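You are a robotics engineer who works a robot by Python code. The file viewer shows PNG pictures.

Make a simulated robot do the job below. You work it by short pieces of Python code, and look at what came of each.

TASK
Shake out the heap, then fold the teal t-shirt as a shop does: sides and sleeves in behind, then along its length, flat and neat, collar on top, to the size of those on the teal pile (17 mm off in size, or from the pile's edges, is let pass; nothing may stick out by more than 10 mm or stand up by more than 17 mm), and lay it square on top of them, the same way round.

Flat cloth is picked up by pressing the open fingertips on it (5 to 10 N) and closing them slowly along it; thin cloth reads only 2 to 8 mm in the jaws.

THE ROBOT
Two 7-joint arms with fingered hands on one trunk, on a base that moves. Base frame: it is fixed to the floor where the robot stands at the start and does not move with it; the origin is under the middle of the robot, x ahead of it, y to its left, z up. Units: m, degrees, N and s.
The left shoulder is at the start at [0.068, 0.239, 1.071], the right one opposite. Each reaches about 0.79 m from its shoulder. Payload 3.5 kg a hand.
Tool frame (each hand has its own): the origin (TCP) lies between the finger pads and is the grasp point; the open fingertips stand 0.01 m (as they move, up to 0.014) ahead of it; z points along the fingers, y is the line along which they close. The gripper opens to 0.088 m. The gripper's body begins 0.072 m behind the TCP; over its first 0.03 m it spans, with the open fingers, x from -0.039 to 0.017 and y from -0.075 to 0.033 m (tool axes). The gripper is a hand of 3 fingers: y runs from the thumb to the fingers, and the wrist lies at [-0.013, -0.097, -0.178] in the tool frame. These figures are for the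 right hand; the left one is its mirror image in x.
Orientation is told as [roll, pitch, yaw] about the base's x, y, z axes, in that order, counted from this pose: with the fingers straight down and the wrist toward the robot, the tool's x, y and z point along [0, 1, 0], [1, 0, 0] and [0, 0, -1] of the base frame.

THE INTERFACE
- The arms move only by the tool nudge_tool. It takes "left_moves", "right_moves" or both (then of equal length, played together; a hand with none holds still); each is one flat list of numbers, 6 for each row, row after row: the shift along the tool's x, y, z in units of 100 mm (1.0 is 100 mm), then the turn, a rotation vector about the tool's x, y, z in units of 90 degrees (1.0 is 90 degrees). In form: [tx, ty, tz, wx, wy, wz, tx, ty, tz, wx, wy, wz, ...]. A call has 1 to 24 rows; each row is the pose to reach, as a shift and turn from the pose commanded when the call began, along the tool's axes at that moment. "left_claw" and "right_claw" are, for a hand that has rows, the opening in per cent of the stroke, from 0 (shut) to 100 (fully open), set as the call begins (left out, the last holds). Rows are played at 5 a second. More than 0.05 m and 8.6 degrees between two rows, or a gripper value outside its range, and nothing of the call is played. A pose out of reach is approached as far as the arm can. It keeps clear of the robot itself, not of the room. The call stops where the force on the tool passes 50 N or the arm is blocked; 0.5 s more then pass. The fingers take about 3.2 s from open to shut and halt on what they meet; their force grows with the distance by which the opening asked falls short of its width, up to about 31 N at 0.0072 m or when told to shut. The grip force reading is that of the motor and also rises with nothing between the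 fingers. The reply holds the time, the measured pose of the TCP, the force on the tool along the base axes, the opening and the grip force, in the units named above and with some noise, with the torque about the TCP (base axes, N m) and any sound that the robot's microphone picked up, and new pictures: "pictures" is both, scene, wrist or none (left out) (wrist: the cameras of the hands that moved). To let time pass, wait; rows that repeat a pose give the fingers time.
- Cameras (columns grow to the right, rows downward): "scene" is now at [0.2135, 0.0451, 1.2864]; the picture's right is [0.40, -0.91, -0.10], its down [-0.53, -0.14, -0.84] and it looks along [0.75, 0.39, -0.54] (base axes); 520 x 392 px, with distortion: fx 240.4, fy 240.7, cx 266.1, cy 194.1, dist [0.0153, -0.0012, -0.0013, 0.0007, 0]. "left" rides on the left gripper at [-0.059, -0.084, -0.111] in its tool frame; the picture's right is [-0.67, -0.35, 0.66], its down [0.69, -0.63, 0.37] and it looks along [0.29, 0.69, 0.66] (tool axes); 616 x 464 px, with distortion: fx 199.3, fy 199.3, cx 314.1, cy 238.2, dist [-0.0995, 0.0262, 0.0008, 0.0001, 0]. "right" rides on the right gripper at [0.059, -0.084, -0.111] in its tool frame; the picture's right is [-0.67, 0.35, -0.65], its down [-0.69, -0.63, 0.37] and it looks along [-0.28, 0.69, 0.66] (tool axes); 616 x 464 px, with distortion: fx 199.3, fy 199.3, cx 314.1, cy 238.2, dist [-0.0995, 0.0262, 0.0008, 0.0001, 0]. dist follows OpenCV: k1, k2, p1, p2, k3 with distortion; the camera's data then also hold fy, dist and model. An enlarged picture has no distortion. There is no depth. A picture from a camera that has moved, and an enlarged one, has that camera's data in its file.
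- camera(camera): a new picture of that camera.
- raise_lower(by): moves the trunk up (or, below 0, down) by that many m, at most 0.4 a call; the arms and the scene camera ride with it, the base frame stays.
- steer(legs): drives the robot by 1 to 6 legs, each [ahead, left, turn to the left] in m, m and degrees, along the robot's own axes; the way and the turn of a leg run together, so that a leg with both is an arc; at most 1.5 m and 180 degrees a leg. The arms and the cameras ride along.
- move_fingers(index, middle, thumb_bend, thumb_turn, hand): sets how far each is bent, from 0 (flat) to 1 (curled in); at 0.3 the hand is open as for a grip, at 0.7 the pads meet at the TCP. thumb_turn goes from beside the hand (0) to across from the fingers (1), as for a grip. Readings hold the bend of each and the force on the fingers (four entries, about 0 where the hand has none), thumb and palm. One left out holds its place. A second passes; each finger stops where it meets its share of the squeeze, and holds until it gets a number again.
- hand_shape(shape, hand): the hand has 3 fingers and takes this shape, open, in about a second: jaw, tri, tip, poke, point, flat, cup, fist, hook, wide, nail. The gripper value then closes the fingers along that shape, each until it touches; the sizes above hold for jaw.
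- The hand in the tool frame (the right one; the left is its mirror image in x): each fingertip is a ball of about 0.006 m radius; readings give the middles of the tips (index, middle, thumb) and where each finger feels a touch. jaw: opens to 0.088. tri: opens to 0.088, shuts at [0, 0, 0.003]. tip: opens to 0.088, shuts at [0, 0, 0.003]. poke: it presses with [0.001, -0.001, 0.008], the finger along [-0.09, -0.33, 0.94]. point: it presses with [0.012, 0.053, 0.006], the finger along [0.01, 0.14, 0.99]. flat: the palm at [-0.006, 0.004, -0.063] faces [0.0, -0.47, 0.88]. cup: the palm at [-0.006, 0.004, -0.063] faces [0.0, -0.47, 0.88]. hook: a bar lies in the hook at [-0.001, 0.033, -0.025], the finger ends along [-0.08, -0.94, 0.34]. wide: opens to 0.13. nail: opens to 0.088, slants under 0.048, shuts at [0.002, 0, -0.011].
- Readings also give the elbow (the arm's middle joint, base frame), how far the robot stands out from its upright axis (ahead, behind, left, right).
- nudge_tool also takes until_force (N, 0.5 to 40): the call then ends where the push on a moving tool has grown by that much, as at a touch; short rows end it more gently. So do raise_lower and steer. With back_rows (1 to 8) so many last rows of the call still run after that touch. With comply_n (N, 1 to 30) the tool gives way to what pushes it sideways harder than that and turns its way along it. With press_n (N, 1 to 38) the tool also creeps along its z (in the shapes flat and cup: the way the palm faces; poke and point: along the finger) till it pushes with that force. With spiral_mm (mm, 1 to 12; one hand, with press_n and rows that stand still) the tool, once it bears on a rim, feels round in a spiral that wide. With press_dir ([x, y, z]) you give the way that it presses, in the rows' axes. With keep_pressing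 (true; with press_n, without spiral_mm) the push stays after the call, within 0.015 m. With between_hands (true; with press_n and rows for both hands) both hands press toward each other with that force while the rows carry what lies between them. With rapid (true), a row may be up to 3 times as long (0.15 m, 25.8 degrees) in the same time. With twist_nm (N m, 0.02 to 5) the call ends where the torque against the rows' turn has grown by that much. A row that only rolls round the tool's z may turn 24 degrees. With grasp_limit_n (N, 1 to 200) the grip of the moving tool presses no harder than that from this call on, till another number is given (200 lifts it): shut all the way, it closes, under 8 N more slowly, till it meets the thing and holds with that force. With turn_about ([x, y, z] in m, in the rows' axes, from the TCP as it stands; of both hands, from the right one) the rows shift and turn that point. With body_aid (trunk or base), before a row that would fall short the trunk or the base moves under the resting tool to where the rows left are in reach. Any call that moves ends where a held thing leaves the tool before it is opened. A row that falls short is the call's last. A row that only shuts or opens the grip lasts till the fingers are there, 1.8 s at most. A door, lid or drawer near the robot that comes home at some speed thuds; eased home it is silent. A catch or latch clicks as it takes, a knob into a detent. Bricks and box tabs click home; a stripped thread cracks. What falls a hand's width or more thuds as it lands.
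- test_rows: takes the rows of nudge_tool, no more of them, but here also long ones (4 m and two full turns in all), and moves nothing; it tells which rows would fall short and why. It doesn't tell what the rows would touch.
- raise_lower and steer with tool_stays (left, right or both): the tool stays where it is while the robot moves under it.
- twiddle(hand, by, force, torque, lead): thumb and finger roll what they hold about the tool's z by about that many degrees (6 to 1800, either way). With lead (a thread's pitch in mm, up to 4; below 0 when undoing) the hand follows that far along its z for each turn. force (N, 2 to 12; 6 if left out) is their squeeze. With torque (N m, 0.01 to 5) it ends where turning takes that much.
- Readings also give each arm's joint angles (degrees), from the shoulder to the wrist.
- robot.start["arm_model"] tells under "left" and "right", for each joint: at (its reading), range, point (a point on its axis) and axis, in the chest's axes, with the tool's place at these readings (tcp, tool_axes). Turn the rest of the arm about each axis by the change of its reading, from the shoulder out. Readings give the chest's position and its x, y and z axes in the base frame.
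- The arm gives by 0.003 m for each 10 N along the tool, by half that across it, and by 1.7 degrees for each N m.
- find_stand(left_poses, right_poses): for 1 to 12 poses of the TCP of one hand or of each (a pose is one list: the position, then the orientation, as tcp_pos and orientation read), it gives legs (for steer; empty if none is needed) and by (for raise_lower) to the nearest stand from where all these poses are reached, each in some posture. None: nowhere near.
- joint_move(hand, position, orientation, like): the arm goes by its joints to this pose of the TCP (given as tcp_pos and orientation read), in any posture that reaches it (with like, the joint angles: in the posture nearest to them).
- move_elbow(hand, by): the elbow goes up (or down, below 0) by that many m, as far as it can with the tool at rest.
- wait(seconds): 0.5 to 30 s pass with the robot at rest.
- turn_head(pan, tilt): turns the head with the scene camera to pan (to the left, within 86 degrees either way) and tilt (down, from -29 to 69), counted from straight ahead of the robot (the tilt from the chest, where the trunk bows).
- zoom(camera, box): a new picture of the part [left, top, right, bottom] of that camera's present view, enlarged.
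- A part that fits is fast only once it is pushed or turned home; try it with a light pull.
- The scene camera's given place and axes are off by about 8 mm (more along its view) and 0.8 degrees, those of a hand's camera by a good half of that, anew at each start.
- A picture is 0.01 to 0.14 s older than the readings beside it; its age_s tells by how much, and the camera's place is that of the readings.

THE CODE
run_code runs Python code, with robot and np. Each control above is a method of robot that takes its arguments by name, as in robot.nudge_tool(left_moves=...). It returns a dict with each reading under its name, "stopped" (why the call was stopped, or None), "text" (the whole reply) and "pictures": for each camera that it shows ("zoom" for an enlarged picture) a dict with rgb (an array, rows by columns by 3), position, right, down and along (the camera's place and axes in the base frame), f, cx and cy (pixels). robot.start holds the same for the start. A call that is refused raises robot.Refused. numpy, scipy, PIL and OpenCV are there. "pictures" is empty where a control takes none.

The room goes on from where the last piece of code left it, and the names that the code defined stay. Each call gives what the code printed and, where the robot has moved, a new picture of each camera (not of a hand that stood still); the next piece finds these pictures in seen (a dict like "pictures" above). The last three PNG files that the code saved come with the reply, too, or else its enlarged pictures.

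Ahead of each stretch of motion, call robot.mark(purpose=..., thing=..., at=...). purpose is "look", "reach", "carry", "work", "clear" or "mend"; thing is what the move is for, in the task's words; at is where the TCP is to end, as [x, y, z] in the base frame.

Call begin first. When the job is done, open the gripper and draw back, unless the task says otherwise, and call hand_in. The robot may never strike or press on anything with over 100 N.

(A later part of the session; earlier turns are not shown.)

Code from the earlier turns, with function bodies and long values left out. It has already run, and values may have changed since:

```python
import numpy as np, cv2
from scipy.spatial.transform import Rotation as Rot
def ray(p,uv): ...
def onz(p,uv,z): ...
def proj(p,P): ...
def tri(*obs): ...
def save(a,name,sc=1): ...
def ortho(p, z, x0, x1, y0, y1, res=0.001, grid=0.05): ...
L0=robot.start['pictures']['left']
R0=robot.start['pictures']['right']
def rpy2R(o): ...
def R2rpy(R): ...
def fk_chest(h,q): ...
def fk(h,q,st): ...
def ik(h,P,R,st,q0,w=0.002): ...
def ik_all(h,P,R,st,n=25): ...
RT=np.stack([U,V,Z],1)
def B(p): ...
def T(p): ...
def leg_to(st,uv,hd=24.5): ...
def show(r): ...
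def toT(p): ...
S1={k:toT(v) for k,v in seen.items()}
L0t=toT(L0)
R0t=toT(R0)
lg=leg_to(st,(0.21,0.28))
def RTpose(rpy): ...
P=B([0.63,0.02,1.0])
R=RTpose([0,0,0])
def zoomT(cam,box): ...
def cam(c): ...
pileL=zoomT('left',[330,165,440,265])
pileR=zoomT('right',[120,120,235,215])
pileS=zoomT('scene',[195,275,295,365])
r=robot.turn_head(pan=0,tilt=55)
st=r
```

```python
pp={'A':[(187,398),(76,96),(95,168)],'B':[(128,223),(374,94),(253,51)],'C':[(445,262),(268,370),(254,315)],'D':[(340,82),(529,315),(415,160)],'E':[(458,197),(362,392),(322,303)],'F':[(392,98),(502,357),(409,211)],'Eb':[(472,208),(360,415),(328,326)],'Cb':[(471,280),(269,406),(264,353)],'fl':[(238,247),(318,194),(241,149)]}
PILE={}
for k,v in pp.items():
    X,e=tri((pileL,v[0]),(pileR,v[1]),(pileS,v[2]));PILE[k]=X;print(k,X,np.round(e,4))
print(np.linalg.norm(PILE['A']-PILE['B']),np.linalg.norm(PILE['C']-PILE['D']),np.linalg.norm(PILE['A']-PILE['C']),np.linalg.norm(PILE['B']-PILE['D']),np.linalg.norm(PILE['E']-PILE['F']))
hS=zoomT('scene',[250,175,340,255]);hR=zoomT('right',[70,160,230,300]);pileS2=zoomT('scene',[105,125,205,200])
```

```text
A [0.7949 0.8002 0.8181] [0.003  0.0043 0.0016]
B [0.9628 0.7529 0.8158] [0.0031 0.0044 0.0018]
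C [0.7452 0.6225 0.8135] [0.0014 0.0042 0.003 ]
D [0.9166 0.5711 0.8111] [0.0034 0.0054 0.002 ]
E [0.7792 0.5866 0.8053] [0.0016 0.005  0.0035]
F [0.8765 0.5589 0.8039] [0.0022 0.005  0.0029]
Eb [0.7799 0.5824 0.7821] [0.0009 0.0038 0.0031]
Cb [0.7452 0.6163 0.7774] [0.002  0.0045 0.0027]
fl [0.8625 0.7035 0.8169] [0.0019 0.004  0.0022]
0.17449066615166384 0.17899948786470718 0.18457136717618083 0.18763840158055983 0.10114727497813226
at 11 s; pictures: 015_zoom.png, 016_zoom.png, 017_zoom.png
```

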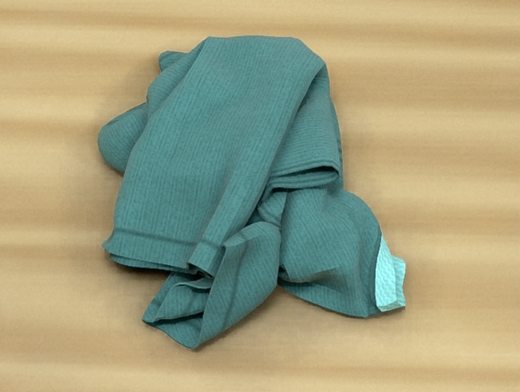

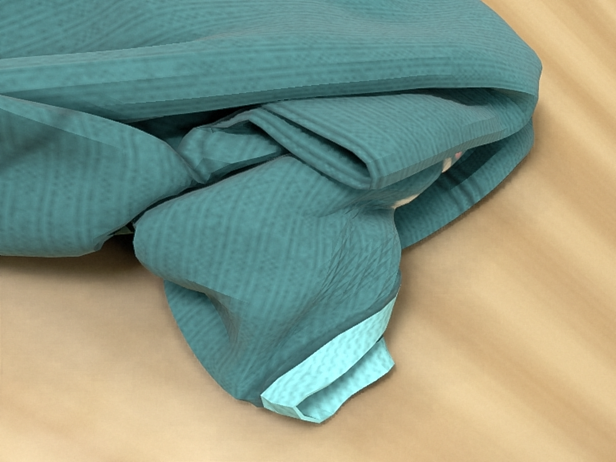

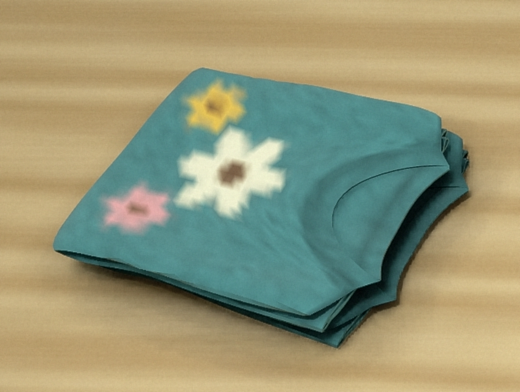

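```python
for nm,a,b in[('neck',(381,311),(263,403)),('tip1',(405,306),(320,423)),('tip2',(405,262),(395,365)),('seam',(381,235),(397,297)),('sl',(340,178),(368,190)),('x',(280,272),(134,240))]:
    print(nm,*tri((hS,a),(hR,b)))
for uv in[(365,318),(340,313),(310,300),(280,288)]: print(uv,onz(hS,uv,0.772)[0],onz(hS,uv,0.79)[0])
from scipy.spatial.transform import Slerp
from scipy.interpolate import PchipInterpolator
def pose(h,r=None):
    r=r or st
    return T(r[h+'_tcp_pos']),RT.T@rpy2R(r[h+'_orientation'])
def asR(o):
    o=np.array(o,float)
    return o if o.shape==(3,3) else rpy2R(o)
def sample(h,wps,n=None,step=0.035,astep=6.5,ease=True,ts=None):
    p0,R0_=pose(h)
    Ps=[p0]+[np.array(w[0],float) for w in wps];Rs=[R0_]
    for w in wps: Rs.append(asR(w[1]) if len(w)>1 and w[1] is not None else Rs[-1])
    d=[max(np.linalg.norm(Ps[i+1]-Ps[i])/step,np.degrees(Rot.from_matrix(Rs[i+1]@Rs[i].T).magnitude())/astep,1e-3) for i in range(len(wps))]
    t=np.r_[0,np.cumsum(d)];tot=t[-1]
    if n is None: return int(np.ceil(tot*(1.15 if ease else 1)))+ (1 if ease else 0)
    t=t/tot if ts is None else np.r_[0,ts]
    s=np.arange(1,n+1)/n
    if ease: s=s-0.25*np.sin(2*np.pi*s)/(2*np.pi)*1.0
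    s=np.clip(s,0,1)
    f=PchipInterpolator(t,np.array(Ps)) if len(Ps)>2 else (lambda x:Ps[0]+np.outer(x,Ps[1]-Ps[0]))
    sl=Slerp(t,Rot.from_matrix(np.array(Rs)))
    return list(zip(f(s),sl(s).as_matrix()))
def rows_of(h,poses,base=None):
    p0,R0_=base or pose(h);out=[]
    for p,R in poses:
        out+=list(R0_.T@(np.array(p)-p0)*10)+list(Rot.from_matrix(R0_.T@R).as_rotvec()/(np.pi/2))
    return [float(round(x,5)) for x in out]
def play(PS,claw=None,quiet=False,**kw):
    global st
    n=len(next(iter(PS.values())));k=int(np.ceil(n/24));m=int(np.ceil(n/k));base={h:pose(h) for h in PS}
    for i in range(0,n,m):
        a={h+'_moves':rows_of(h,PS[h][i:i+m],base[h]) for h in PS}
        if claw and i==0:
            for h,c in claw.items(): a[h+'_claw']=c
        r=robot.nudge_tool(**a,**kw);st=r
        base={h:PS[h][min(i+m,n)-1] for h in PS}
        if r['stopped']: break
    if not quiet: show(r)
    extra=[l for l in r['text'].split('\n') if not l.startswith(('left_','right_','clock','trunk travel','robot x','stands out','chest ','head pan'))]
    if extra and not quiet: print(extra)
    return r
def plan(left=None,right=None,n=None,hold=0,ts=None,**kw):
    W={h:w for h,w in(('left',left),('right',right)) if w is not None}
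    n=n or max(sample(h,w,None,**kw) for h,w in W.items())
    PS={h:sample(h,w,n,ts=ts,**kw) for h,w in W.items()}
    for h in PS: PS[h]+= [PS[h][-1]]*hold
    return PS
def test(PS,every=1):
    n=len(next(iter(PS.values())));idx=sorted(set(list(np.linspace(0,n-1,min(n,24)).astype(int))))
    r=robot.test_rows(**{h+'_moves':rows_of(h,[PS[h][i] for i in idx]) for h in PS});print(r['text'])
def mark(purpose,thing,at): robot.mark(purpose=purpose,thing=thing,at=[float(round(x,4)) for x in B(at)])
def jmove(h,p,o,like=None):
    global st
    a=dict(hand=h,position=[float(x) for x in B(p)],orientation=[float(x) for x in R2rpy(RT@asR(o))])
    if like is not None:a['like']=[float(x) for x in like]
    st=robot.joint_move(**a);show(st);return st
def iks(h,p,o,n=12,k=5,s=None):
    for m,q,e in ik_all(h,B(p),RT@asR(o),s or st,n)[:k]: print('  ',round(m),q.round(),T(e).round(2))
iks('left',[0.605,0.175,0.77],[0,0,-20]);print();iks('left',[0.605,0.19,0.92],[0,0,-20])
```

```text
neck [0.5781 0.1306 0.7924] [0.0016761603865648705, 0.001676160386564908]
tip1 [0.584  0.1135 0.7855] [0.001201717802610793, 0.001201717802610745]
tip2 [0.6135 0.1108 0.7885] [0.0021973389270362616, 0.0021973389270360643]
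seam [0.6272 0.1282 0.8046] [0.004853783099901671, 0.004853783099901738]
sl [0.6392 0.1579 0.8483] [0.0009515388680855476, 0.0009515388680854346]
x [0.594  0.1928 0.8112] [0.000603484807379078, 0.0006034848073791289]
(365, 318) [0.5805 0.1355 0.772 ] [0.5729 0.1395 0.79  ]
(340, 313) [0.5837 0.1509 0.772 ] [0.5761 0.1545 0.79  ]
(310, 300) [0.5923 0.1691 0.772 ] [0.5845 0.1722 0.79  ]
(280, 288) [0.6004 0.1876 0.772 ] [0.5923 0.1902 0.79  ]
   20 [  67.   -3. -112.   61.   41.  -55.  117.] [0.48 0.44 1.13]
   8 [ 20. -15. -40.  60.  -4. -59.  52.] [0.33 0.43 1.01]
   4 [  85.  -16. -143.   60. -148.   40.  -59.] [0.48 0.36 1.19]
   0 [ 14. -23. -26.  60. -14. -54.  38.] [0.3  0.39 1.02]
   0 [  39.   -2.  -71.   61.  164.   64. -132.] [0.41 0.47 1.04]

   15 [ 108.    2. -126.   93. -149.   51.  -66.] [0.52 0.4  1.33]
   7 [ 122.  -12. -140.   92.   51.  -33.  161.] [0.47 0.33 1.36]
   0 [ 129.  -20. -147.   92. -152.   26.  -14.] [0.43 0.29 1.37]
   0 [ 13. -23. -31.  92. 131.  91. 166.] [0.29 0.39 1.02]
   0 [  84.   13. -102.   93. -164.   73. -100.] [0.54 0.49 1.24]
at 11 s; pictures: none, as the robot has not moved
```

```python
PS=plan(left=[([0.58,0.35,1.02],[0,0,-15]),([0.597,0.185,0.90],[0,0,-25]),([0.597,0.175,0.80],[0,0,-25])])
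print(len(PS['left']));test(PS)
```

```text
26
left hand would fall short: row 12, 13, 14, 15, 16, 17, 18, 19, 20, 21, 22, 23, 24 (row 12: joint 1, 2 at its end (1 is at the shoulder); short by 0.008 m and 0.0 degrees; another posture of the arm reaches the last pose; with body_aid the robot looks for a place from which the rows are in reach)
left fingertips at the last pose, as now bent (base frame): [[0.519, 0.401, 0.799], [0.52, 0.415, 0.798], [0.42, 0.407, 0.8]]
at 11 s; pictures: scene
```

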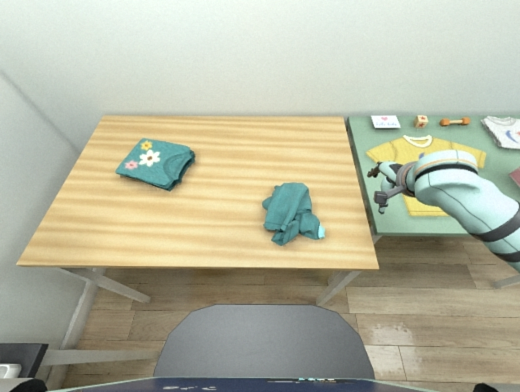

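```python
def shifted(s,du=0,dv=0,dz=0,dh=0):
    s2=dict(s);x,y,h=s['robot x, y, heading'];o=np.array([x,y,0]);Rz=Rot.from_euler('z',dh,degrees=True).as_matrix()
    s2['chest position']=Rz@(np.array(s['chest position'])-o)+o+B([du,dv,dz]);s2['chest axes']=(Rz@np.array(s['chest axes']).T).T
    return s2
for yaw in(-25,-40):
  for dv in(0,-0.1):
    print(yaw,dv);s2=shifted(st,dv=dv)
    iks('left',[0.597,0.175,0.775],[0,0,yaw],10,2,s2);iks('left',[0.597,0.185,0.90],[0,0,yaw],10,3,s2)
```

```text
-25 0
   18 [ 28.  -5. -57.  65.  11. -63.  62.] [0.37 0.46 1.02]
   17 [  77.   -6. -126.   65.   43.  -48.  126.] [0.5  0.41 1.17]
   22 [ 31.  -1. -52.  91.  28. -92.  66.] [0.38 0.49 1.02]
   8 [  99.    5. -121.   91. -156.   55.  -76.] [0.53 0.43 1.29]
   6 [  93.    7. -115.   92. -158.   59.  -84.] [0.53 0.45 1.27]
-25 -0.1
   44 [ 46.  21. -86.  84.  25. -61.  91.] [0.45 0.48 1.07]
   43 [ 40.  20. -79.  84.  24. -62.  83.] [0.43 0.48 1.06]
   37 [ 42.  27. -67. 107.  42. -86.  83.] [0.44 0.51 1.08]
   28 [  90.   24. -119.  107.   41.  -60.  131.] [0.54 0.44 1.28]
   24 [  94.   22. -123.  107.   40.  -58.  136.] [0.54 0.42 1.3 ]
-40 0
   27 [  63.    4. -104.   66.   34.  -43.   89.] [0.49 0.47 1.12]
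   1 [ 19. -12. -37.  65. 163.  56. 169.] [0.32 0.44 1.01]
   2 [  80.   16. -102.   92. -162.   56. -112.] [0.53 0.51 1.22]
   0 [ 108.   -0. -133.   91. -164.   34.  -56.] [0.51 0.39 1.33]
-40 -0.1
   46 [ 43.  23. -81.  83.  29. -49.  64.] [0.44 0.49 1.07]
   45 [ 40.  22. -77.  83.  30. -50.  60.] [0.43 0.49 1.06]
   38 [ 46.  31. -69. 106.  46. -72.  65.] [0.45 0.53 1.1 ]
   37 [  78.   33. -105.  107.   39.  -53.   98.] [0.53 0.5  1.23]
   31 [  87.   29. -116.  106.   34.  -47.  111.] [0.54 0.47 1.27]
at 11 s; pictures: none, as the robot has not moved
```

```python
mark('reach','teal t-shirt (shoulder)',[0.597,0.175,0.775])
jmove('left',[0.597,0.180,0.89],[0,0,-27],like=[50,8,-78,88,35,-72,85])
hR=zoomT('right',[40,120,260,320])
```

```text
t 15.4 stopped None
left T [0.5971 0.1801 0.8898] rpyT [ -0.1   0.2 -26.7] F [-2.6  1.  -0.5] w 0.0877 gf 0.0 ff [0.0, 0.0, 0.0, 0.0, 0.0, 0.0] q [61.8, 12.4, -84.5, 90.6, 45.9, -79.7, 98.3] elbowT [0.5  0.52 1.13]
right T [0.6204 0.0285 0.9797] rpyT [ 0.1 -0.1 -0.1] F [0.7 2.  0.8] w 0.0879 gf 0.0 ff [0.0, 0.0, 0.1, 0.0, 0.0, 0.0] q [14.9, 52.0, -23.3, 126.9, 57.6, -96.6, 76.8] elbowT [ 0.32 -0.18  1.1 ]
chestT [0.1869 0.285  1.2788] tilt 1.8 travel [-0.354, 0.101] base [0.0665, 0.3457, 25.1]
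at 15 s; pictures: scene, left, 021_zoom.png
```

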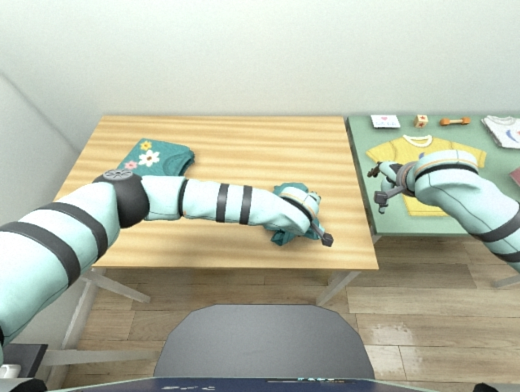

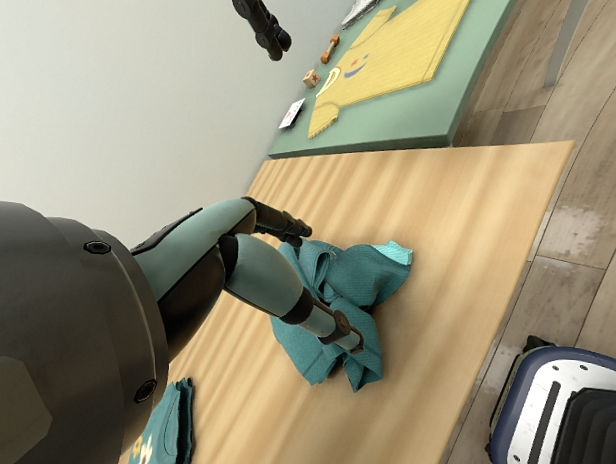

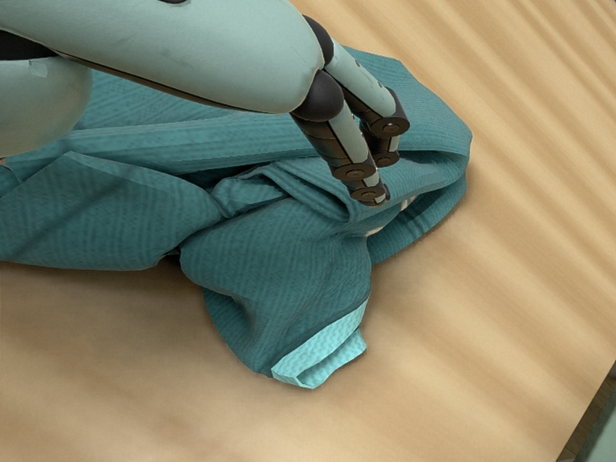

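```python
def overlay(p,pts,name,col=(255,0,0),lab=True):
    im=np.ascontiguousarray(p['rgb']).copy()
    for i,uv in enumerate(proj(p,pts)):
        if abs(uv).max()<5000:
            cv2.circle(im,(int(uv[0]),int(uv[1])),3,col,-1)
            if lab: cv2.putText(im,str(i),(int(uv[0])+4,int(uv[1])-4),cv2.FONT_HERSHEY_SIMPLEX,0.45,col,1,cv2.LINE_AA)
    save(im,name)
hL=zoomT('left',[300,220,430,340])
c=np.array([0.599,0.170,0.772]);yv=rpy2R([0,0,-27])[:,1]
pts=[c-0.028*yv,c,c+0.028*yv,c+0.028*yv+[0,0,0.04]]
overlay(hL,pts,'a.png');overlay(hR,pts,'b.png')
```

```text
at 15 s; pictures: a.png, b.png
```

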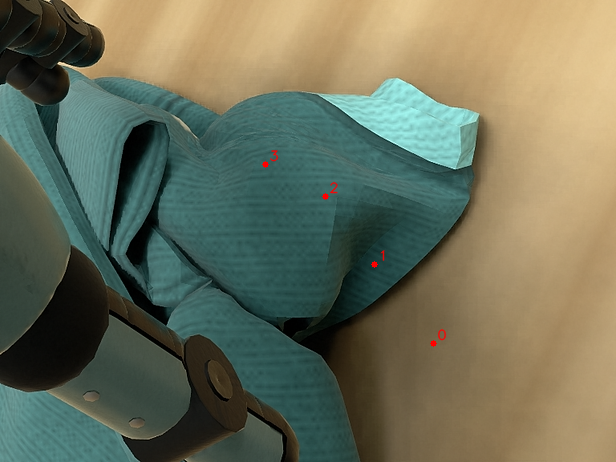

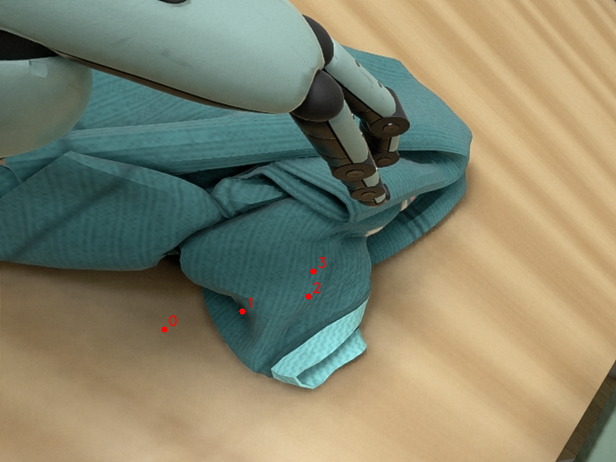

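```python
r=play(plan(left=[([0.598,0.176,0.83],[0,0,-27])],step=0.012),claw={'left':52})
r=play(plan(left=[([0.598,0.176,0.765],[0,0,-27])],step=0.008,ease=False),until_force=6)
print(r['left_fingertips'])
```

```text
t 17.2 stopped None
left T [0.5979 0.1763 0.8304] rpyT [  0.1  -0.1 -27.3] F [-1.1  0.2 -0.4] w 0.0452 gf 0.0 ff [0.1, 0.0, 0.0, 0.0, 0.0, 0.0] q [57.0, 8.2, -88.1, 79.7, 37.1, -69.8, 95.3] elbowT [0.48 0.5  1.11]
right T [0.6204 0.0285 0.9798] rpyT [ 0.1 -0.1 -0.1] F [0.6 2.1 0.7] w 0.0879 gf 0.0 ff [0.1, 0.0, 0.1, 0.1, 0.0, 0.0] q [14.9, 52.0, -23.3, 126.9, 57.6, -96.6, 76.8] elbowT [ 0.32 -0.18  1.1 ]
chestT [0.1869 0.2849 1.2788] tilt 1.8 travel [-0.354, 0.101] base [0.0665, 0.3457, 25.1]
["left joints allow a turn about the tool's z of: [50.0, -50.0]"]
t 19.4 stopped stopped in row 6 (left hand): the force on the tool changed by as much as was asked; the commanded pose now lies on the row's line, as far along as the tool got
left T [0.598  0.1757 0.7988] rpyT [  0.2  -0.3 -27.3] F [-2.3  0.5  2.6] w 0.0451 gf 0.1 ff [0.1, 0.0, 0.0, 0.1, 0.1, 0.0] q [55.0, 5.6, -90.5, 72.7, 32.7, -63.8, 94.8] elbowT [0.47 0.49 1.1 ]
right T [0.6205 0.0285 0.9797] rpyT [ 0.1 -0.1 -0.1] F [1.4 0.6 1.4] w 0.0879 gf 0.1 ff [0.0, 0.0, 0.0, 0.0, 0.0, 0.0] q [14.9, 51.9, -23.4, 126.8, 57.5, -96.5, 76.7] elbowT [ 0.32 -0.18  1.1 ]
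chestT [0.1866 0.2848 1.2793] tilt 1.8 travel [-0.354, 0.1] base [0.0665, 0.3457, 25.1]
["left joints allow a turn about the tool's z of: [60.0, -40.0]", "stopped in row 6 (left hand): the force on the tool changed by as much as was asked; the commanded pose now lies on the row's line, as far along as the tool got"]
[[-0.0057, 0.0288, 0.0031], [0.0094, 0.029, 0.0036], [0.0004, -0.0292, 0.0025]]
at 19 s; pictures: scene, left
```

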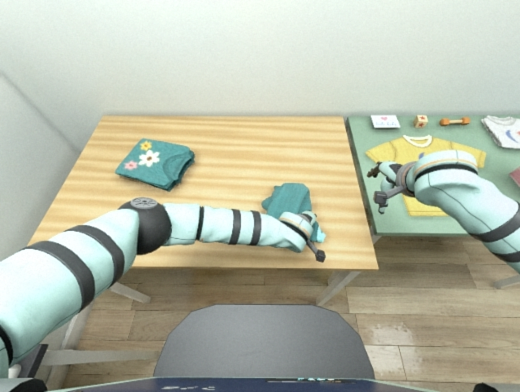

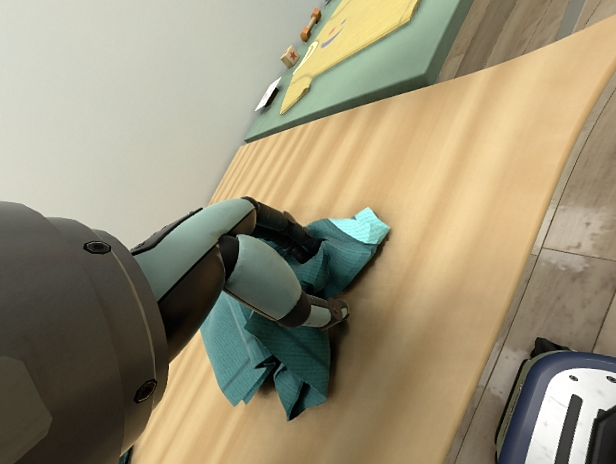

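```python
hL=zoomT('left',[260,190,410,350]);hR=zoomT('right',[40,150,240,320])
```

```text
at 19 s; pictures: 027_zoom.png, 028_zoom.png
```

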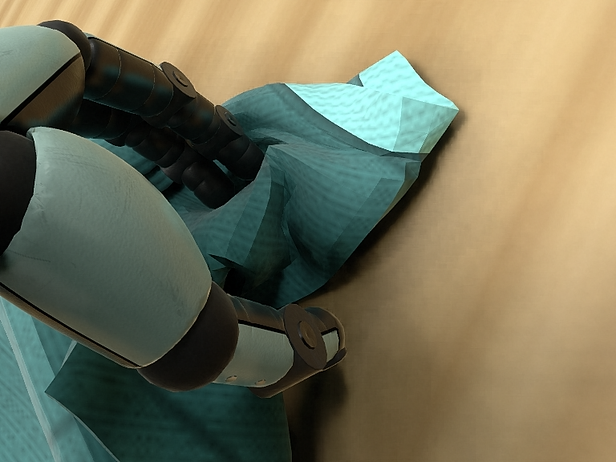

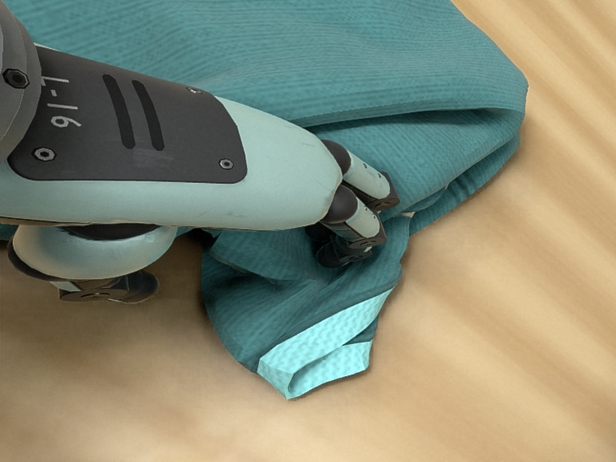

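```python
def still(hs,n): return {h:[pose(h)]*n for h in hs}
r=play(still(['left'],10),press_n=6)
hL=zoomT('left',[260,190,410,350])
```

```text
t 21.9 stopped None
left T [0.5982 0.1755 0.7979] rpyT [  0.2  -0.5 -27.3] F [-2.4  1.2  6. ] w 0.0451 gf 0.1 ff [0.0, 0.0, 0.0, 0.0, 0.1, 0.0] q [54.9, 5.4, -90.5, 72.2, 32.4, -63.5, 94.7] elbowT [0.47 0.49 1.1 ]
right T [0.6201 0.0286 0.9799] rpyT [ 0.1 -0.1 -0.1] F [1.4 0.6 1.4] w 0.0879 gf 0.0 ff [0.0, 0.0, 0.1, 0.1, 0.0, 0.0] q [14.9, 51.9, -23.4, 126.7, 57.5, -96.4, 76.7] elbowT [ 0.32 -0.18  1.1 ]
chestT [0.186  0.2851 1.2793] tilt 1.6 travel [-0.354, 0.1] base [0.0665, 0.3457, 25.1]
["left joints allow a turn about the tool's z of: [60.0, -40.0]"]
at 22 s; pictures: scene, 030_zoom.png
```

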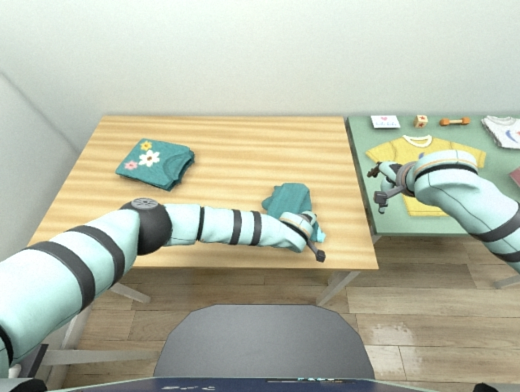

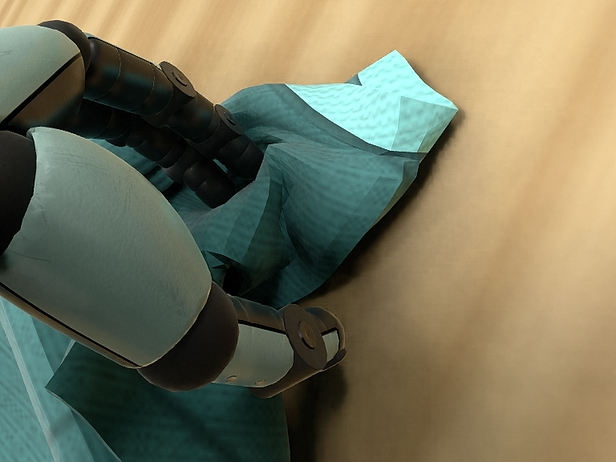

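```python
r=play(still(['left'],10),claw={'left':0},press_n=5)
print(r['left_fingertips'],r['left_bend'])
hL=zoomT('left',[260,190,410,350]);hR=zoomT('right',[40,150,240,320])
```

```text
t 26.3 stopped None
left T [0.5986 0.1753 0.7982] rpyT [  0.2  -0.2 -27.3] F [-1.4 -0.1  4.5] w 0.0 gf 30.8 ff [0.0, 0.0, 0.1, 0.0, 0.0, 0.1] q [55.0, 5.4, -90.4, 72.2, 32.9, -63.5, 94.5] elbowT [0.47 0.49 1.1 ]
right T [0.6202 0.0285 0.9798] rpyT [ 0.1 -0.1 -0.1] F [1.5 0.6 1.3] w 0.0879 gf 0.1 ff [0.0, 0.1, 0.0, 0.0, 0.0, 0.0] q [14.9, 51.9, -23.4, 126.8, 57.5, -96.5, 76.7] elbowT [ 0.32 -0.18  1.1 ]
chestT [0.1863 0.2848 1.2793] tilt 1.6 travel [-0.354, 0.1] base [0.0665, 0.3457, 25.1]
["left joints allow a turn about the tool's z of: [60.0, -40.0]"]
[[-0.006, 0.0017, 0.0026], [0.0097, 0.0033, 0.0032], [0.0002, -0.0097, 0.0043]] [0.7, 0.71, 0.7, 1.0]
at 27 s; pictures: scene, left, 033_zoom.png, 034_zoom.png
```

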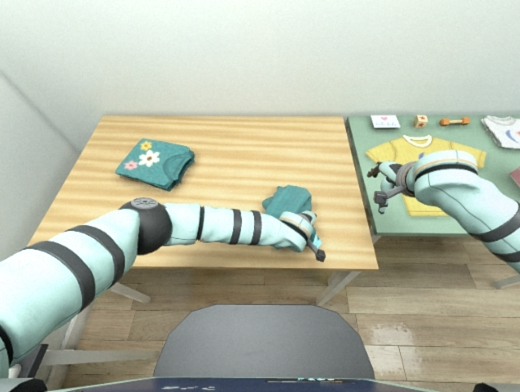

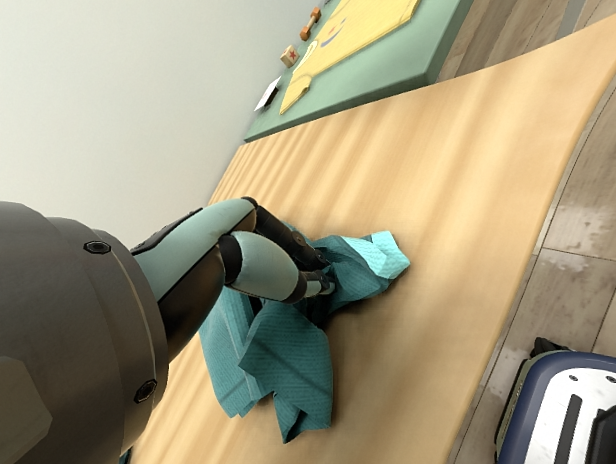

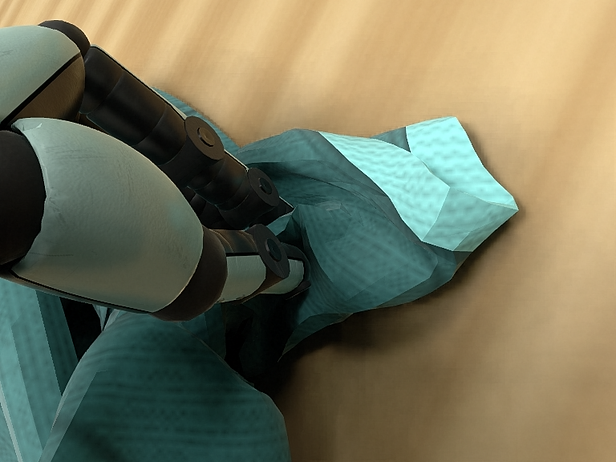

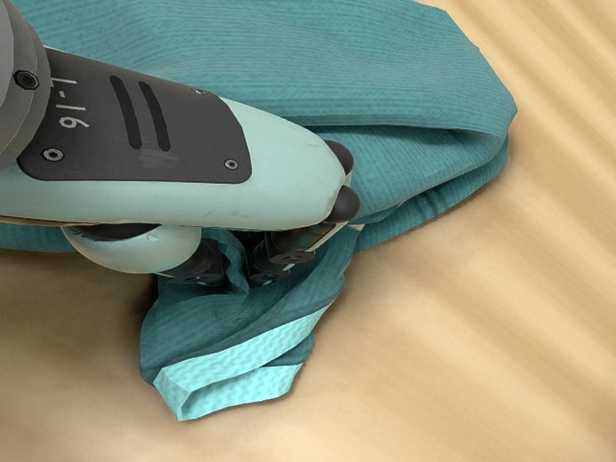

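```python
mark('work','teal t-shirt (shake out)',[0.66,0.36,1.33])
PS=plan(left=[([0.605,0.20,0.92],[0,-5,-25]),([0.64,0.30,1.15],[0,-28,-12]),([0.66,0.36,1.33],[0,-45,-10])])
test(PS)
```

```text
every row is in reach
left fingertips at the last pose, as now bent (base frame): [[0.456, 0.598, 1.327], [0.452, 0.614, 1.327], [0.447, 0.602, 1.318]]
at 27 s; pictures: scene
```

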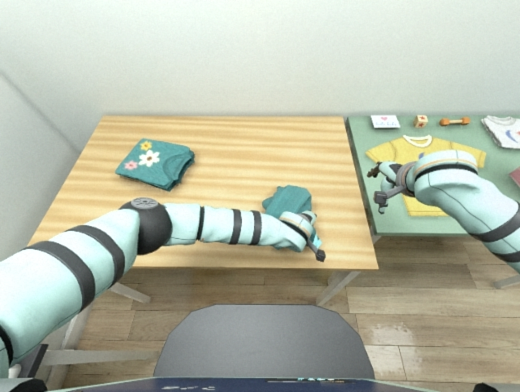

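```python
r=play(PS)
save(cam('right')['rgb'],'a.png')
```

```text
t 31.0 stopped None
left T [0.6606 0.3617 1.3275] rpyT [ -0.3 -44.9  -9.7] F [-3.4  1.2 -2.3] w 0.0 gf 30.6 ff [0.1, 0.1, 0.0, 0.0, 0.0, 0.0] q [75.9, 49.4, -43.0, 136.6, 61.6, -117.6, 111.3] elbowT [0.5  0.68 1.29]
right T [0.6203 0.029  0.9799] rpyT [ 0.1 -0.1 -0.1] F [1.  0.8 1.2] w 0.0879 gf 0.0 ff [0.0, 0.1, 0.0, 0.0, 0.0, 0.1] q [14.8, 52.0, -23.3, 126.8, 57.5, -96.3, 76.6] elbowT [ 0.32 -0.18  1.1 ]
chestT [0.1867 0.2859 1.2794] tilt 1.8 travel [-0.354, 0.1] base [0.0665, 0.3457, 25.1]
["left joints allow a turn about the tool's z of: [320.0, -20.0]"]
at 31 s; pictures: scene, left, a.png
```

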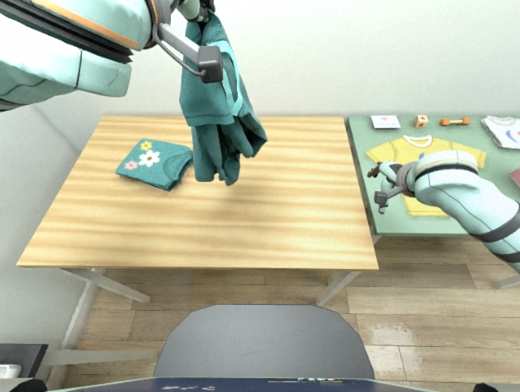

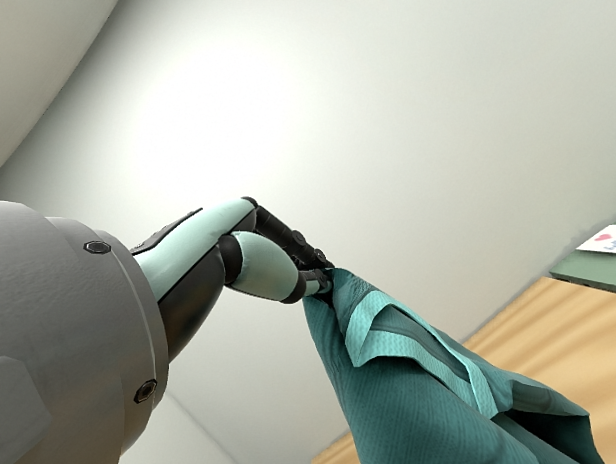

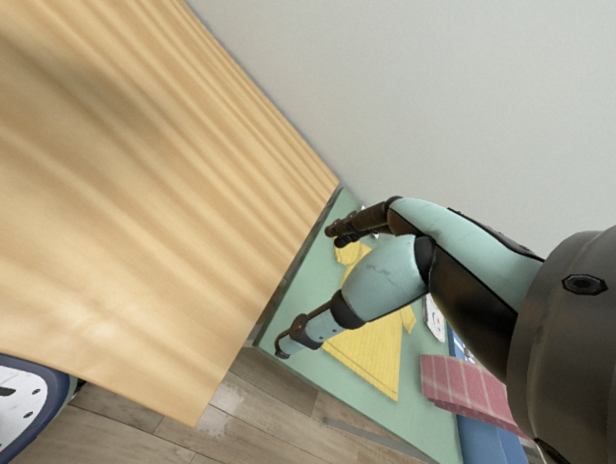

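```python
hS=zoomT('scene',[110,0,350,195]);hL=zoomT('left',[290,250,616,464]);hS2=zoomT('scene',[185,75,295,165])
```

```text
at 34 s; pictures: 041_zoom.png, 042_zoom.png, 043_zoom.png
```

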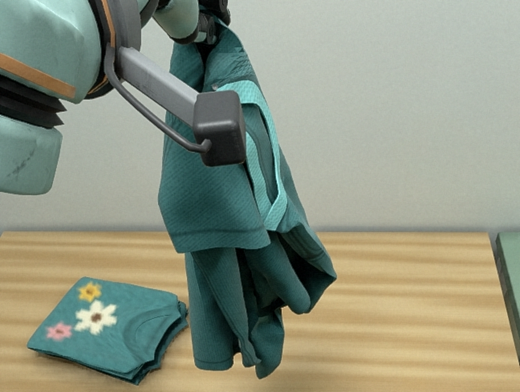

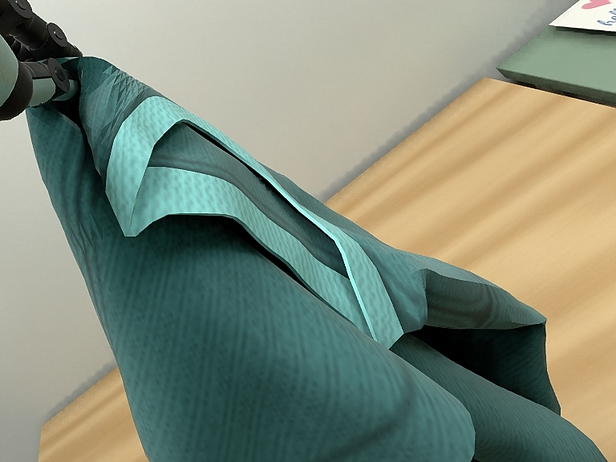

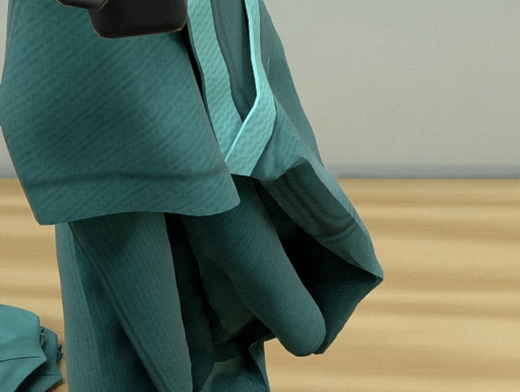

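```python
for nm,a,b in[('neckR',(232,172),(385,350)),('c2',(248,176),(403,335)),('s1',(265,181),(425,327)),('k',(300,160),(425,270)),('tip',(383,277),(546,320)),('slv',(240,205),(473,425)),('low',(325,352),(560,415))]:
    print(nm,*tri((hS2,a),(hL,b)))
print(hS2['position'],hL['position'])
save(zoomT('left',[470,350,616,464])['rgb'],'a.png',1.5);hL2=toT(robot.zoom(camera='left',box=[470,350,616,464])['pictures']['zoom'])
```

```text
neckR [0.613  0.3411 1.2128] [0.0012038208391633245, 0.0012038208391631836]
c2 [0.6156 0.3352 1.2093] [0.0017261717870843112, 0.0017261717870842134]
s1 [0.6159 0.3292 1.2069] [0.001682228107323686, 0.0016822281073236157]
k [0.623  0.3166 1.211 ] [0.0011721375709693247, 0.0011721375709693768]
tip [0.6775 0.2872 1.0974] [0.001710287516771709, 0.0017102875167717103]
slv [0.5942 0.3366 1.2132] [0.0012175069348671836, 0.0012175069348670528]
low [0.6927 0.3149 1.0288] [0.0030449633048030967, 0.0030449633048030187]
[0.2907 0.2866 1.4688] [0.5147 0.327  1.3459]
at 34 s; pictures: a.png
```

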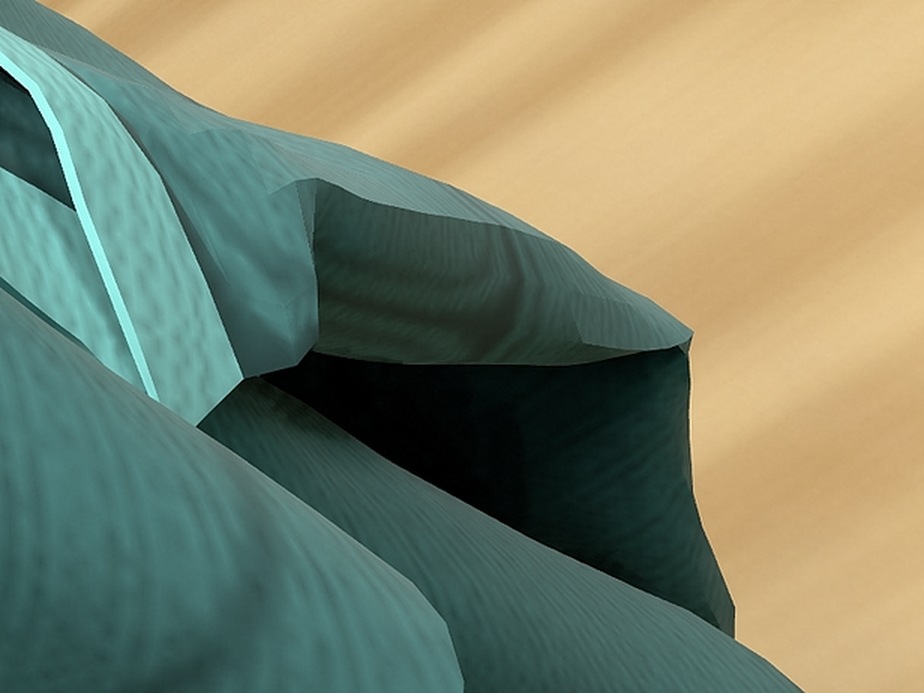

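```python
def Rzx(z,x):
    z=np.array(z,float);z/=np.linalg.norm(z);x=np.array(x,float);x=x-z*(x@z);x/=np.linalg.norm(x)
    return np.stack([x,np.cross(z,x),z],1)
def hz(a,el=0): return np.array([np.cos(np.radians(a))*np.cos(np.radians(el)),np.sin(np.radians(a))*np.cos(np.radians(el)),np.sin(np.radians(el))])
Rg=Rzx(hz(50,-15),[0,0,1])
iks('right',[0.66,0.16,1.18],Rg);print();iks('right',[0.76,0.29,1.16],Rg)
PS=plan(left=[([0.77,0.36,1.33],[0,-45,10])],right=[([0.66,0.15,1.19],Rg)])
print(len(PS['left']));test(PS)
```

```text
4 [ 10.  -2.  -6. 140.  26. -84. 103.] [0.3  0.06 0.99]
   4 [ 11.   3.  -8. 140.  26. -83. 109.] [0.31 0.04 0.99]
   3 [ 20.  36. -24. 141.  23. -83. 146.] [ 0.35 -0.11  1.05]
   3 [ 121.   53. -143.  141.   21.  -96. -104.] [ 0.48 -0.07  1.46]
   0 [ 10. -23.   3. 140.  27. -85.  80.] [0.29 0.16 1.01]

   32 [ 34.   9. -29. 109.   5. -74. 137.] [0.42 0.04 1.04]
   19 [ 28.  -4. -20. 109.   2. -69. 119.] [0.38 0.09 1.02]
   0 [ 23. -23.  -8. 108.  -1. -61.  93.] [0.34 0.18 1.03]
   0 [  63.   37.  -67.  110.   19.  -85. -172.] [ 0.51 -0.06  1.19]
16
every row is in reach
left fingertips at the last pose, as now bent (base frame): [[0.557, 0.644, 1.329], [0.549, 0.657, 1.33], [0.548, 0.646, 1.323]]
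right fingertips at the last pose, as now bent (base frame): [[0.586, 0.401, 1.194], [0.586, 0.398, 1.181], [0.49, 0.425, 1.19]]
at 34 s; pictures: scene
```

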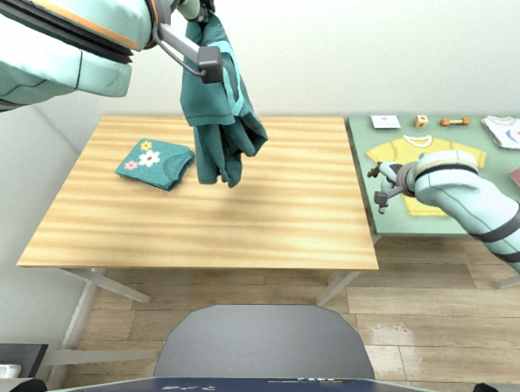

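```python
mark('reach','teal t-shirt (other shoulder)',[0.75,0.29,1.16])
PS=plan(left=[([0.77,0.36,1.33],[0,-45,10])],right=[([0.67,0.15,1.19],Rg)])
r=play(PS,claw={'right':70})
```

```text
t 38.4 stopped None
left T [0.7695 0.3606 1.3295] rpyT [  0.2 -45.   10.1] F [-3.2  1.1 -2.2] w 0.0 gf 31.2 ff [0.0, 0.1, 0.0, 0.0, 0.0, 0.1] q [82.9, 36.9, -51.5, 108.7, 52.6, -124.2, 115.2] elbowT [0.53 0.61 1.29]
right T [0.6699 0.1513 1.1902] rpyT [ 74.8  -0.2 -39.8] F [1.  2.3 0.1] w 0.0615 gf 0.0 ff [0.1, 0.0, 0.0, 0.0, 0.0, 0.1] q [15.4, 16.0, -9.9, 139.7, 29.1, -84.8, 121.3] elbowT [ 0.33 -0.02  1.  ]
chestT [0.1872 0.2863 1.2795] tilt 1.8 travel [-0.354, 0.1] base [0.0665, 0.3457, 25.1]
["left joints allow a turn about the tool's z of: [320.0, -70.0]", "right joints allow a turn about the tool's z of: [40.0, -320.0]"]
at 39 s; pictures: scene, right, left
```

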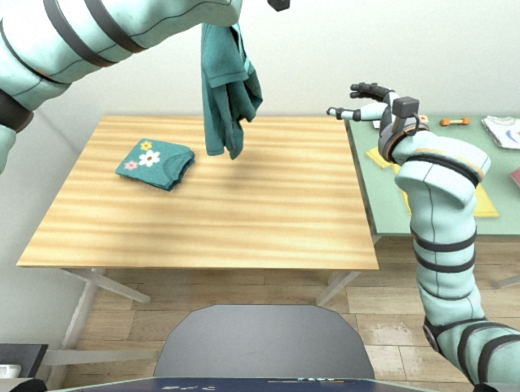

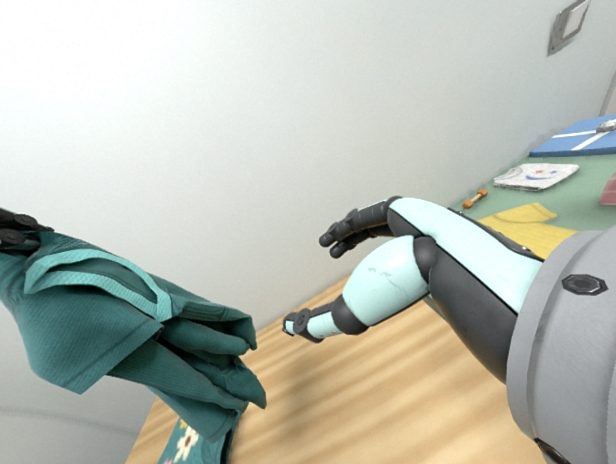

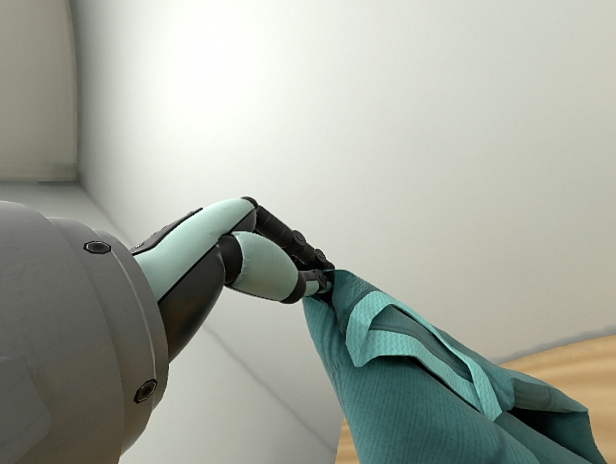

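```python
hR=zoomT('right',[130,255,280,375]);hL=zoomT('left',[450,345,616,464]);hS=zoomT('scene',[195,40,295,130])
```

```text
at 39 s; pictures: 050_zoom.png, 051_zoom.png, 052_zoom.png
```

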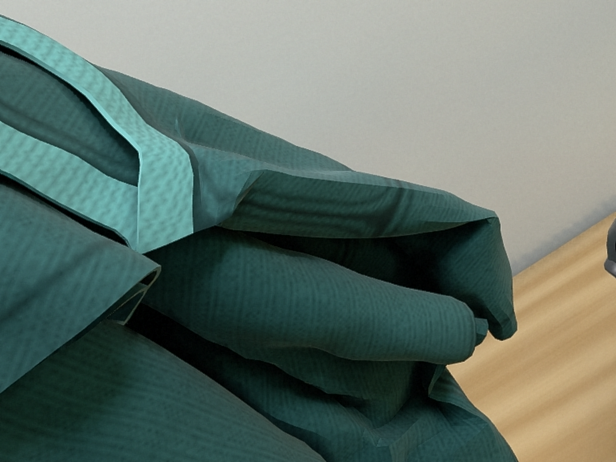

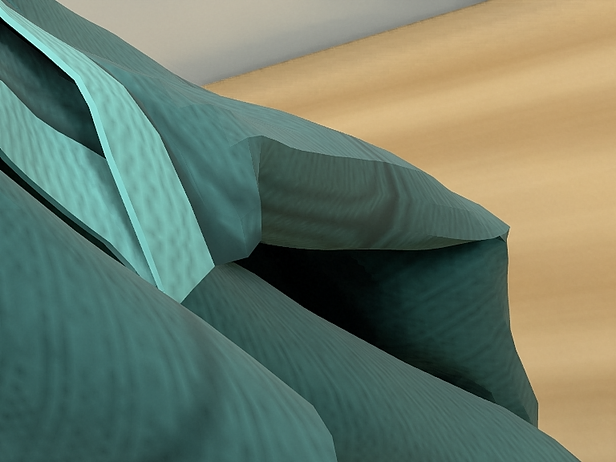

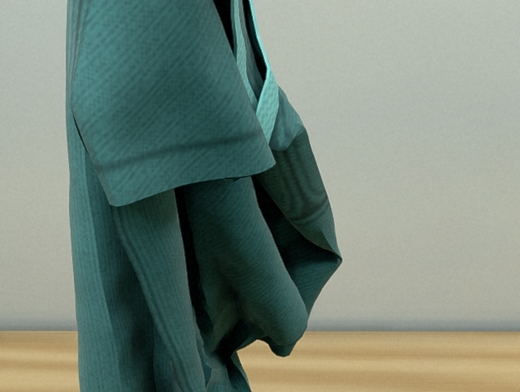

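```python
for nm,a,b in[('collar base',(193,233),(214,266)),('s1',(218,226),(260,243)),('k',(260,169),(260,136)),('armhole seam',(378,236),(372,249)),('armhole crease',(405,184),(400,167)),('tip',(497,215),(508,231)),('slv',(161,268),(333,440))]:
    print(nm,*tri((hR,a),(hL,b)))
print('tip3',*tri((hR,(497,215)),(hL,(508,231)),(hS,(342,260))))
print('tube end',*tri((hR,(475,350)),(hS,(288,353))))
print('slv',*tri((hR,(161,268)),(hS,(275,163))))
print('sleeve low',*tri((hR,(512,336)),(hL,(538,425))))
```

```text
collar base [0.755  0.3272 1.1846] [0.0005014515592479527, 0.0005014515592479361]
s1 [0.7575 0.3206 1.1818] [0.0019324253965866964, 0.0019324253965865832]
k [0.7733 0.3102 1.1835] [0.000357038775391791, 0.0003570387753918604]
armhole seam [0.7953 0.317  1.121 ] [0.0011551880285844687, 0.0011551880285843468]
armhole crease [0.8052 0.3009 1.128 ] [0.0007853624314079362, 0.0007853624314077718]
tip [0.8297 0.2973 1.0705] [0.0012218008554761, 0.0012218008554760495]
slv [0.7311 0.3214 1.1905] [0.0006506503707690257, 0.0006506503707689389]
tip3 [0.8268 0.2964 1.0791] [0.005402787381589965, 0.003456560075737591, 0.007602518194697549]
tube end [0.7944 0.3295 1.0434] [0.0036268782907924358, 0.0036268782907922363]
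slv [0.7407 0.3266 1.1924] [0.005464664961349655, 0.0054646649613495964]
sleeve low [0.8248 0.3303 1.0086] [0.0049479120618805975, 0.004947912061880875]
at 39 s; pictures: none, as the robot has not moved
```

```python
Rg=Rzx(hz(35,0),[-0.2,0,1])
G=np.array([0.8145,0.317,1.128])
PS=plan(right=[(G-0.05*Rg[:,2],Rg)],step=0.025,hold=1)
r=play(PS,claw={'right':44})
hR=zoomT('right',[200,210,380,350]);hL=zoomT('left',[450,345,616,464]);hS=zoomT('scene',[205,40,305,130])
```

```text
t 41.2 stopped None
left T [0.7699 0.3608 1.3299] rpyT [  0.2 -45.   10.1] F [-3.1  1.4 -1.3] w 0.0 gf 30.7 ff [0.0, 0.0, 0.0, 0.1, 0.1, 0.0] q [83.0, 36.8, -51.4, 108.6, 52.7, -124.4, 115.2] elbowT [0.53 0.61 1.29]
right T [0.7735 0.2892 1.1288] rpyT [ 90.3  -6.3 -54.8] F [ 1.6 -1.1  0.9] w 0.0394 gf 0.2 ff [0.0, 0.0, 0.0, 0.0, 0.0, 0.0] q [25.9, -0.5, -32.4, 96.1, -43.4, -57.2, 160.9] elbowT [0.37 0.08 1.01]
chestT [0.1878 0.2871 1.279 ] tilt 1.8 travel [-0.354, 0.1] base [0.0665, 0.3457, 25.1]
["right joints allow a turn about the tool's z of: [10.0, -270.0]"]
at 41 s; pictures: scene, right, 054_zoom.png, 055_zoom.png, 056_zoom.png
```

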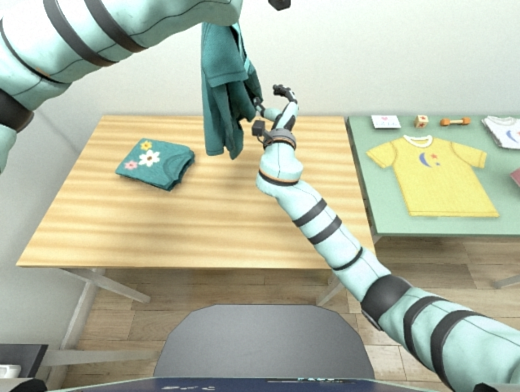

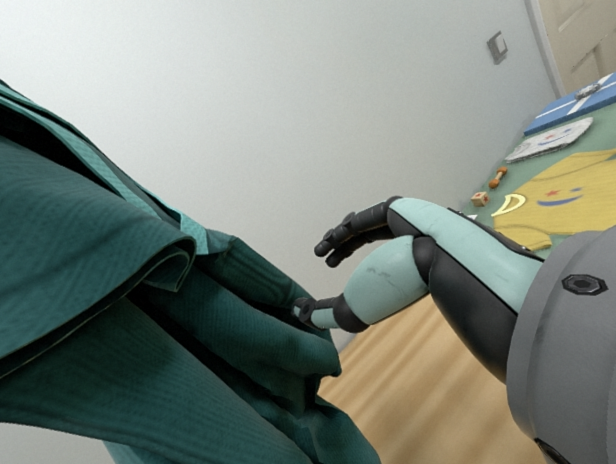

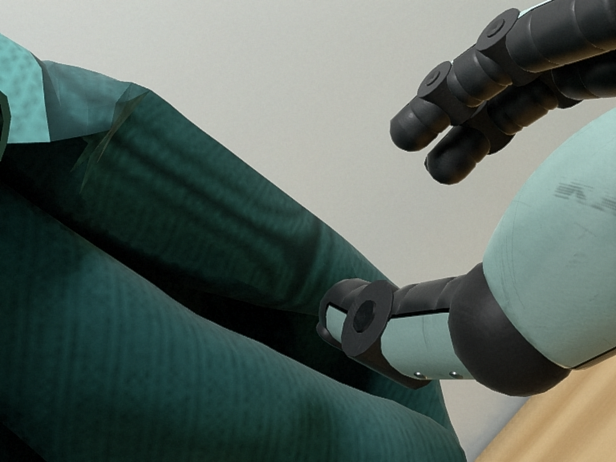

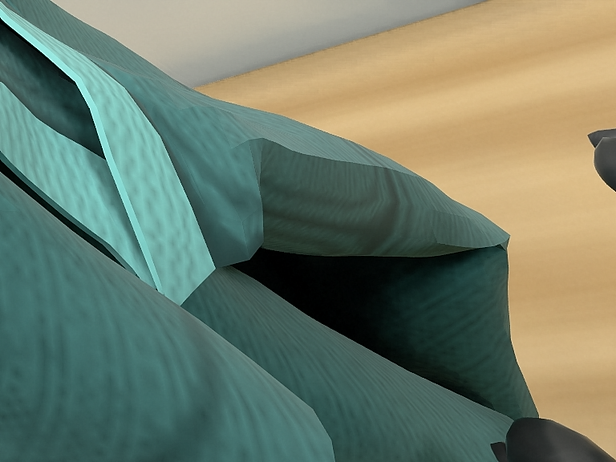

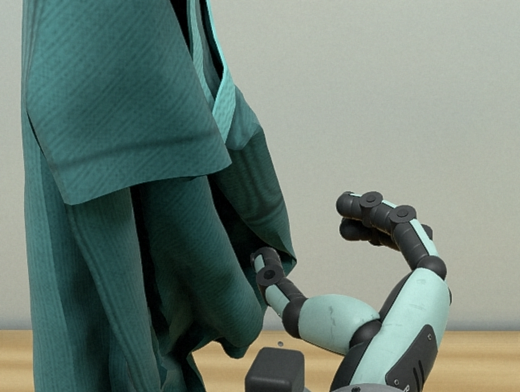

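```python
p,R=pose('right');tips=np.array(st['right_fingertips'])
for nm,a,b in[('armhole seam',(283,300),(366,256)),('armhole crease',(325,228),(397,172))]:
    X,e=tri((hR,a),(hL,b));print(nm,X,e,'tool',R.T@(X-p))
pts=list(p+tips@R.T)+list(G+tips@Rg.T)
overlay(hR,pts,'a.png');overlay(hL,pts,'b.png');overlay(hS,pts,'c.png');print(tips)
```

```text
armhole seam [0.795  0.3201 1.1208] [0.00149181778416441, 0.0014918177841646068] tool [-0.0068 -0.0136  0.0353]
armhole crease [0.8061 0.3023 1.1239] [0.0010544044445880752, 0.0010544044445881253] tool [-0.0059  0.0075  0.0342]
[[ 0.0042  0.0247  0.0029]
 [-0.0094  0.026   0.0028]
 [ 0.     -0.0257  0.0018]]
at 41 s; pictures: a.png, b.png, c.png
```

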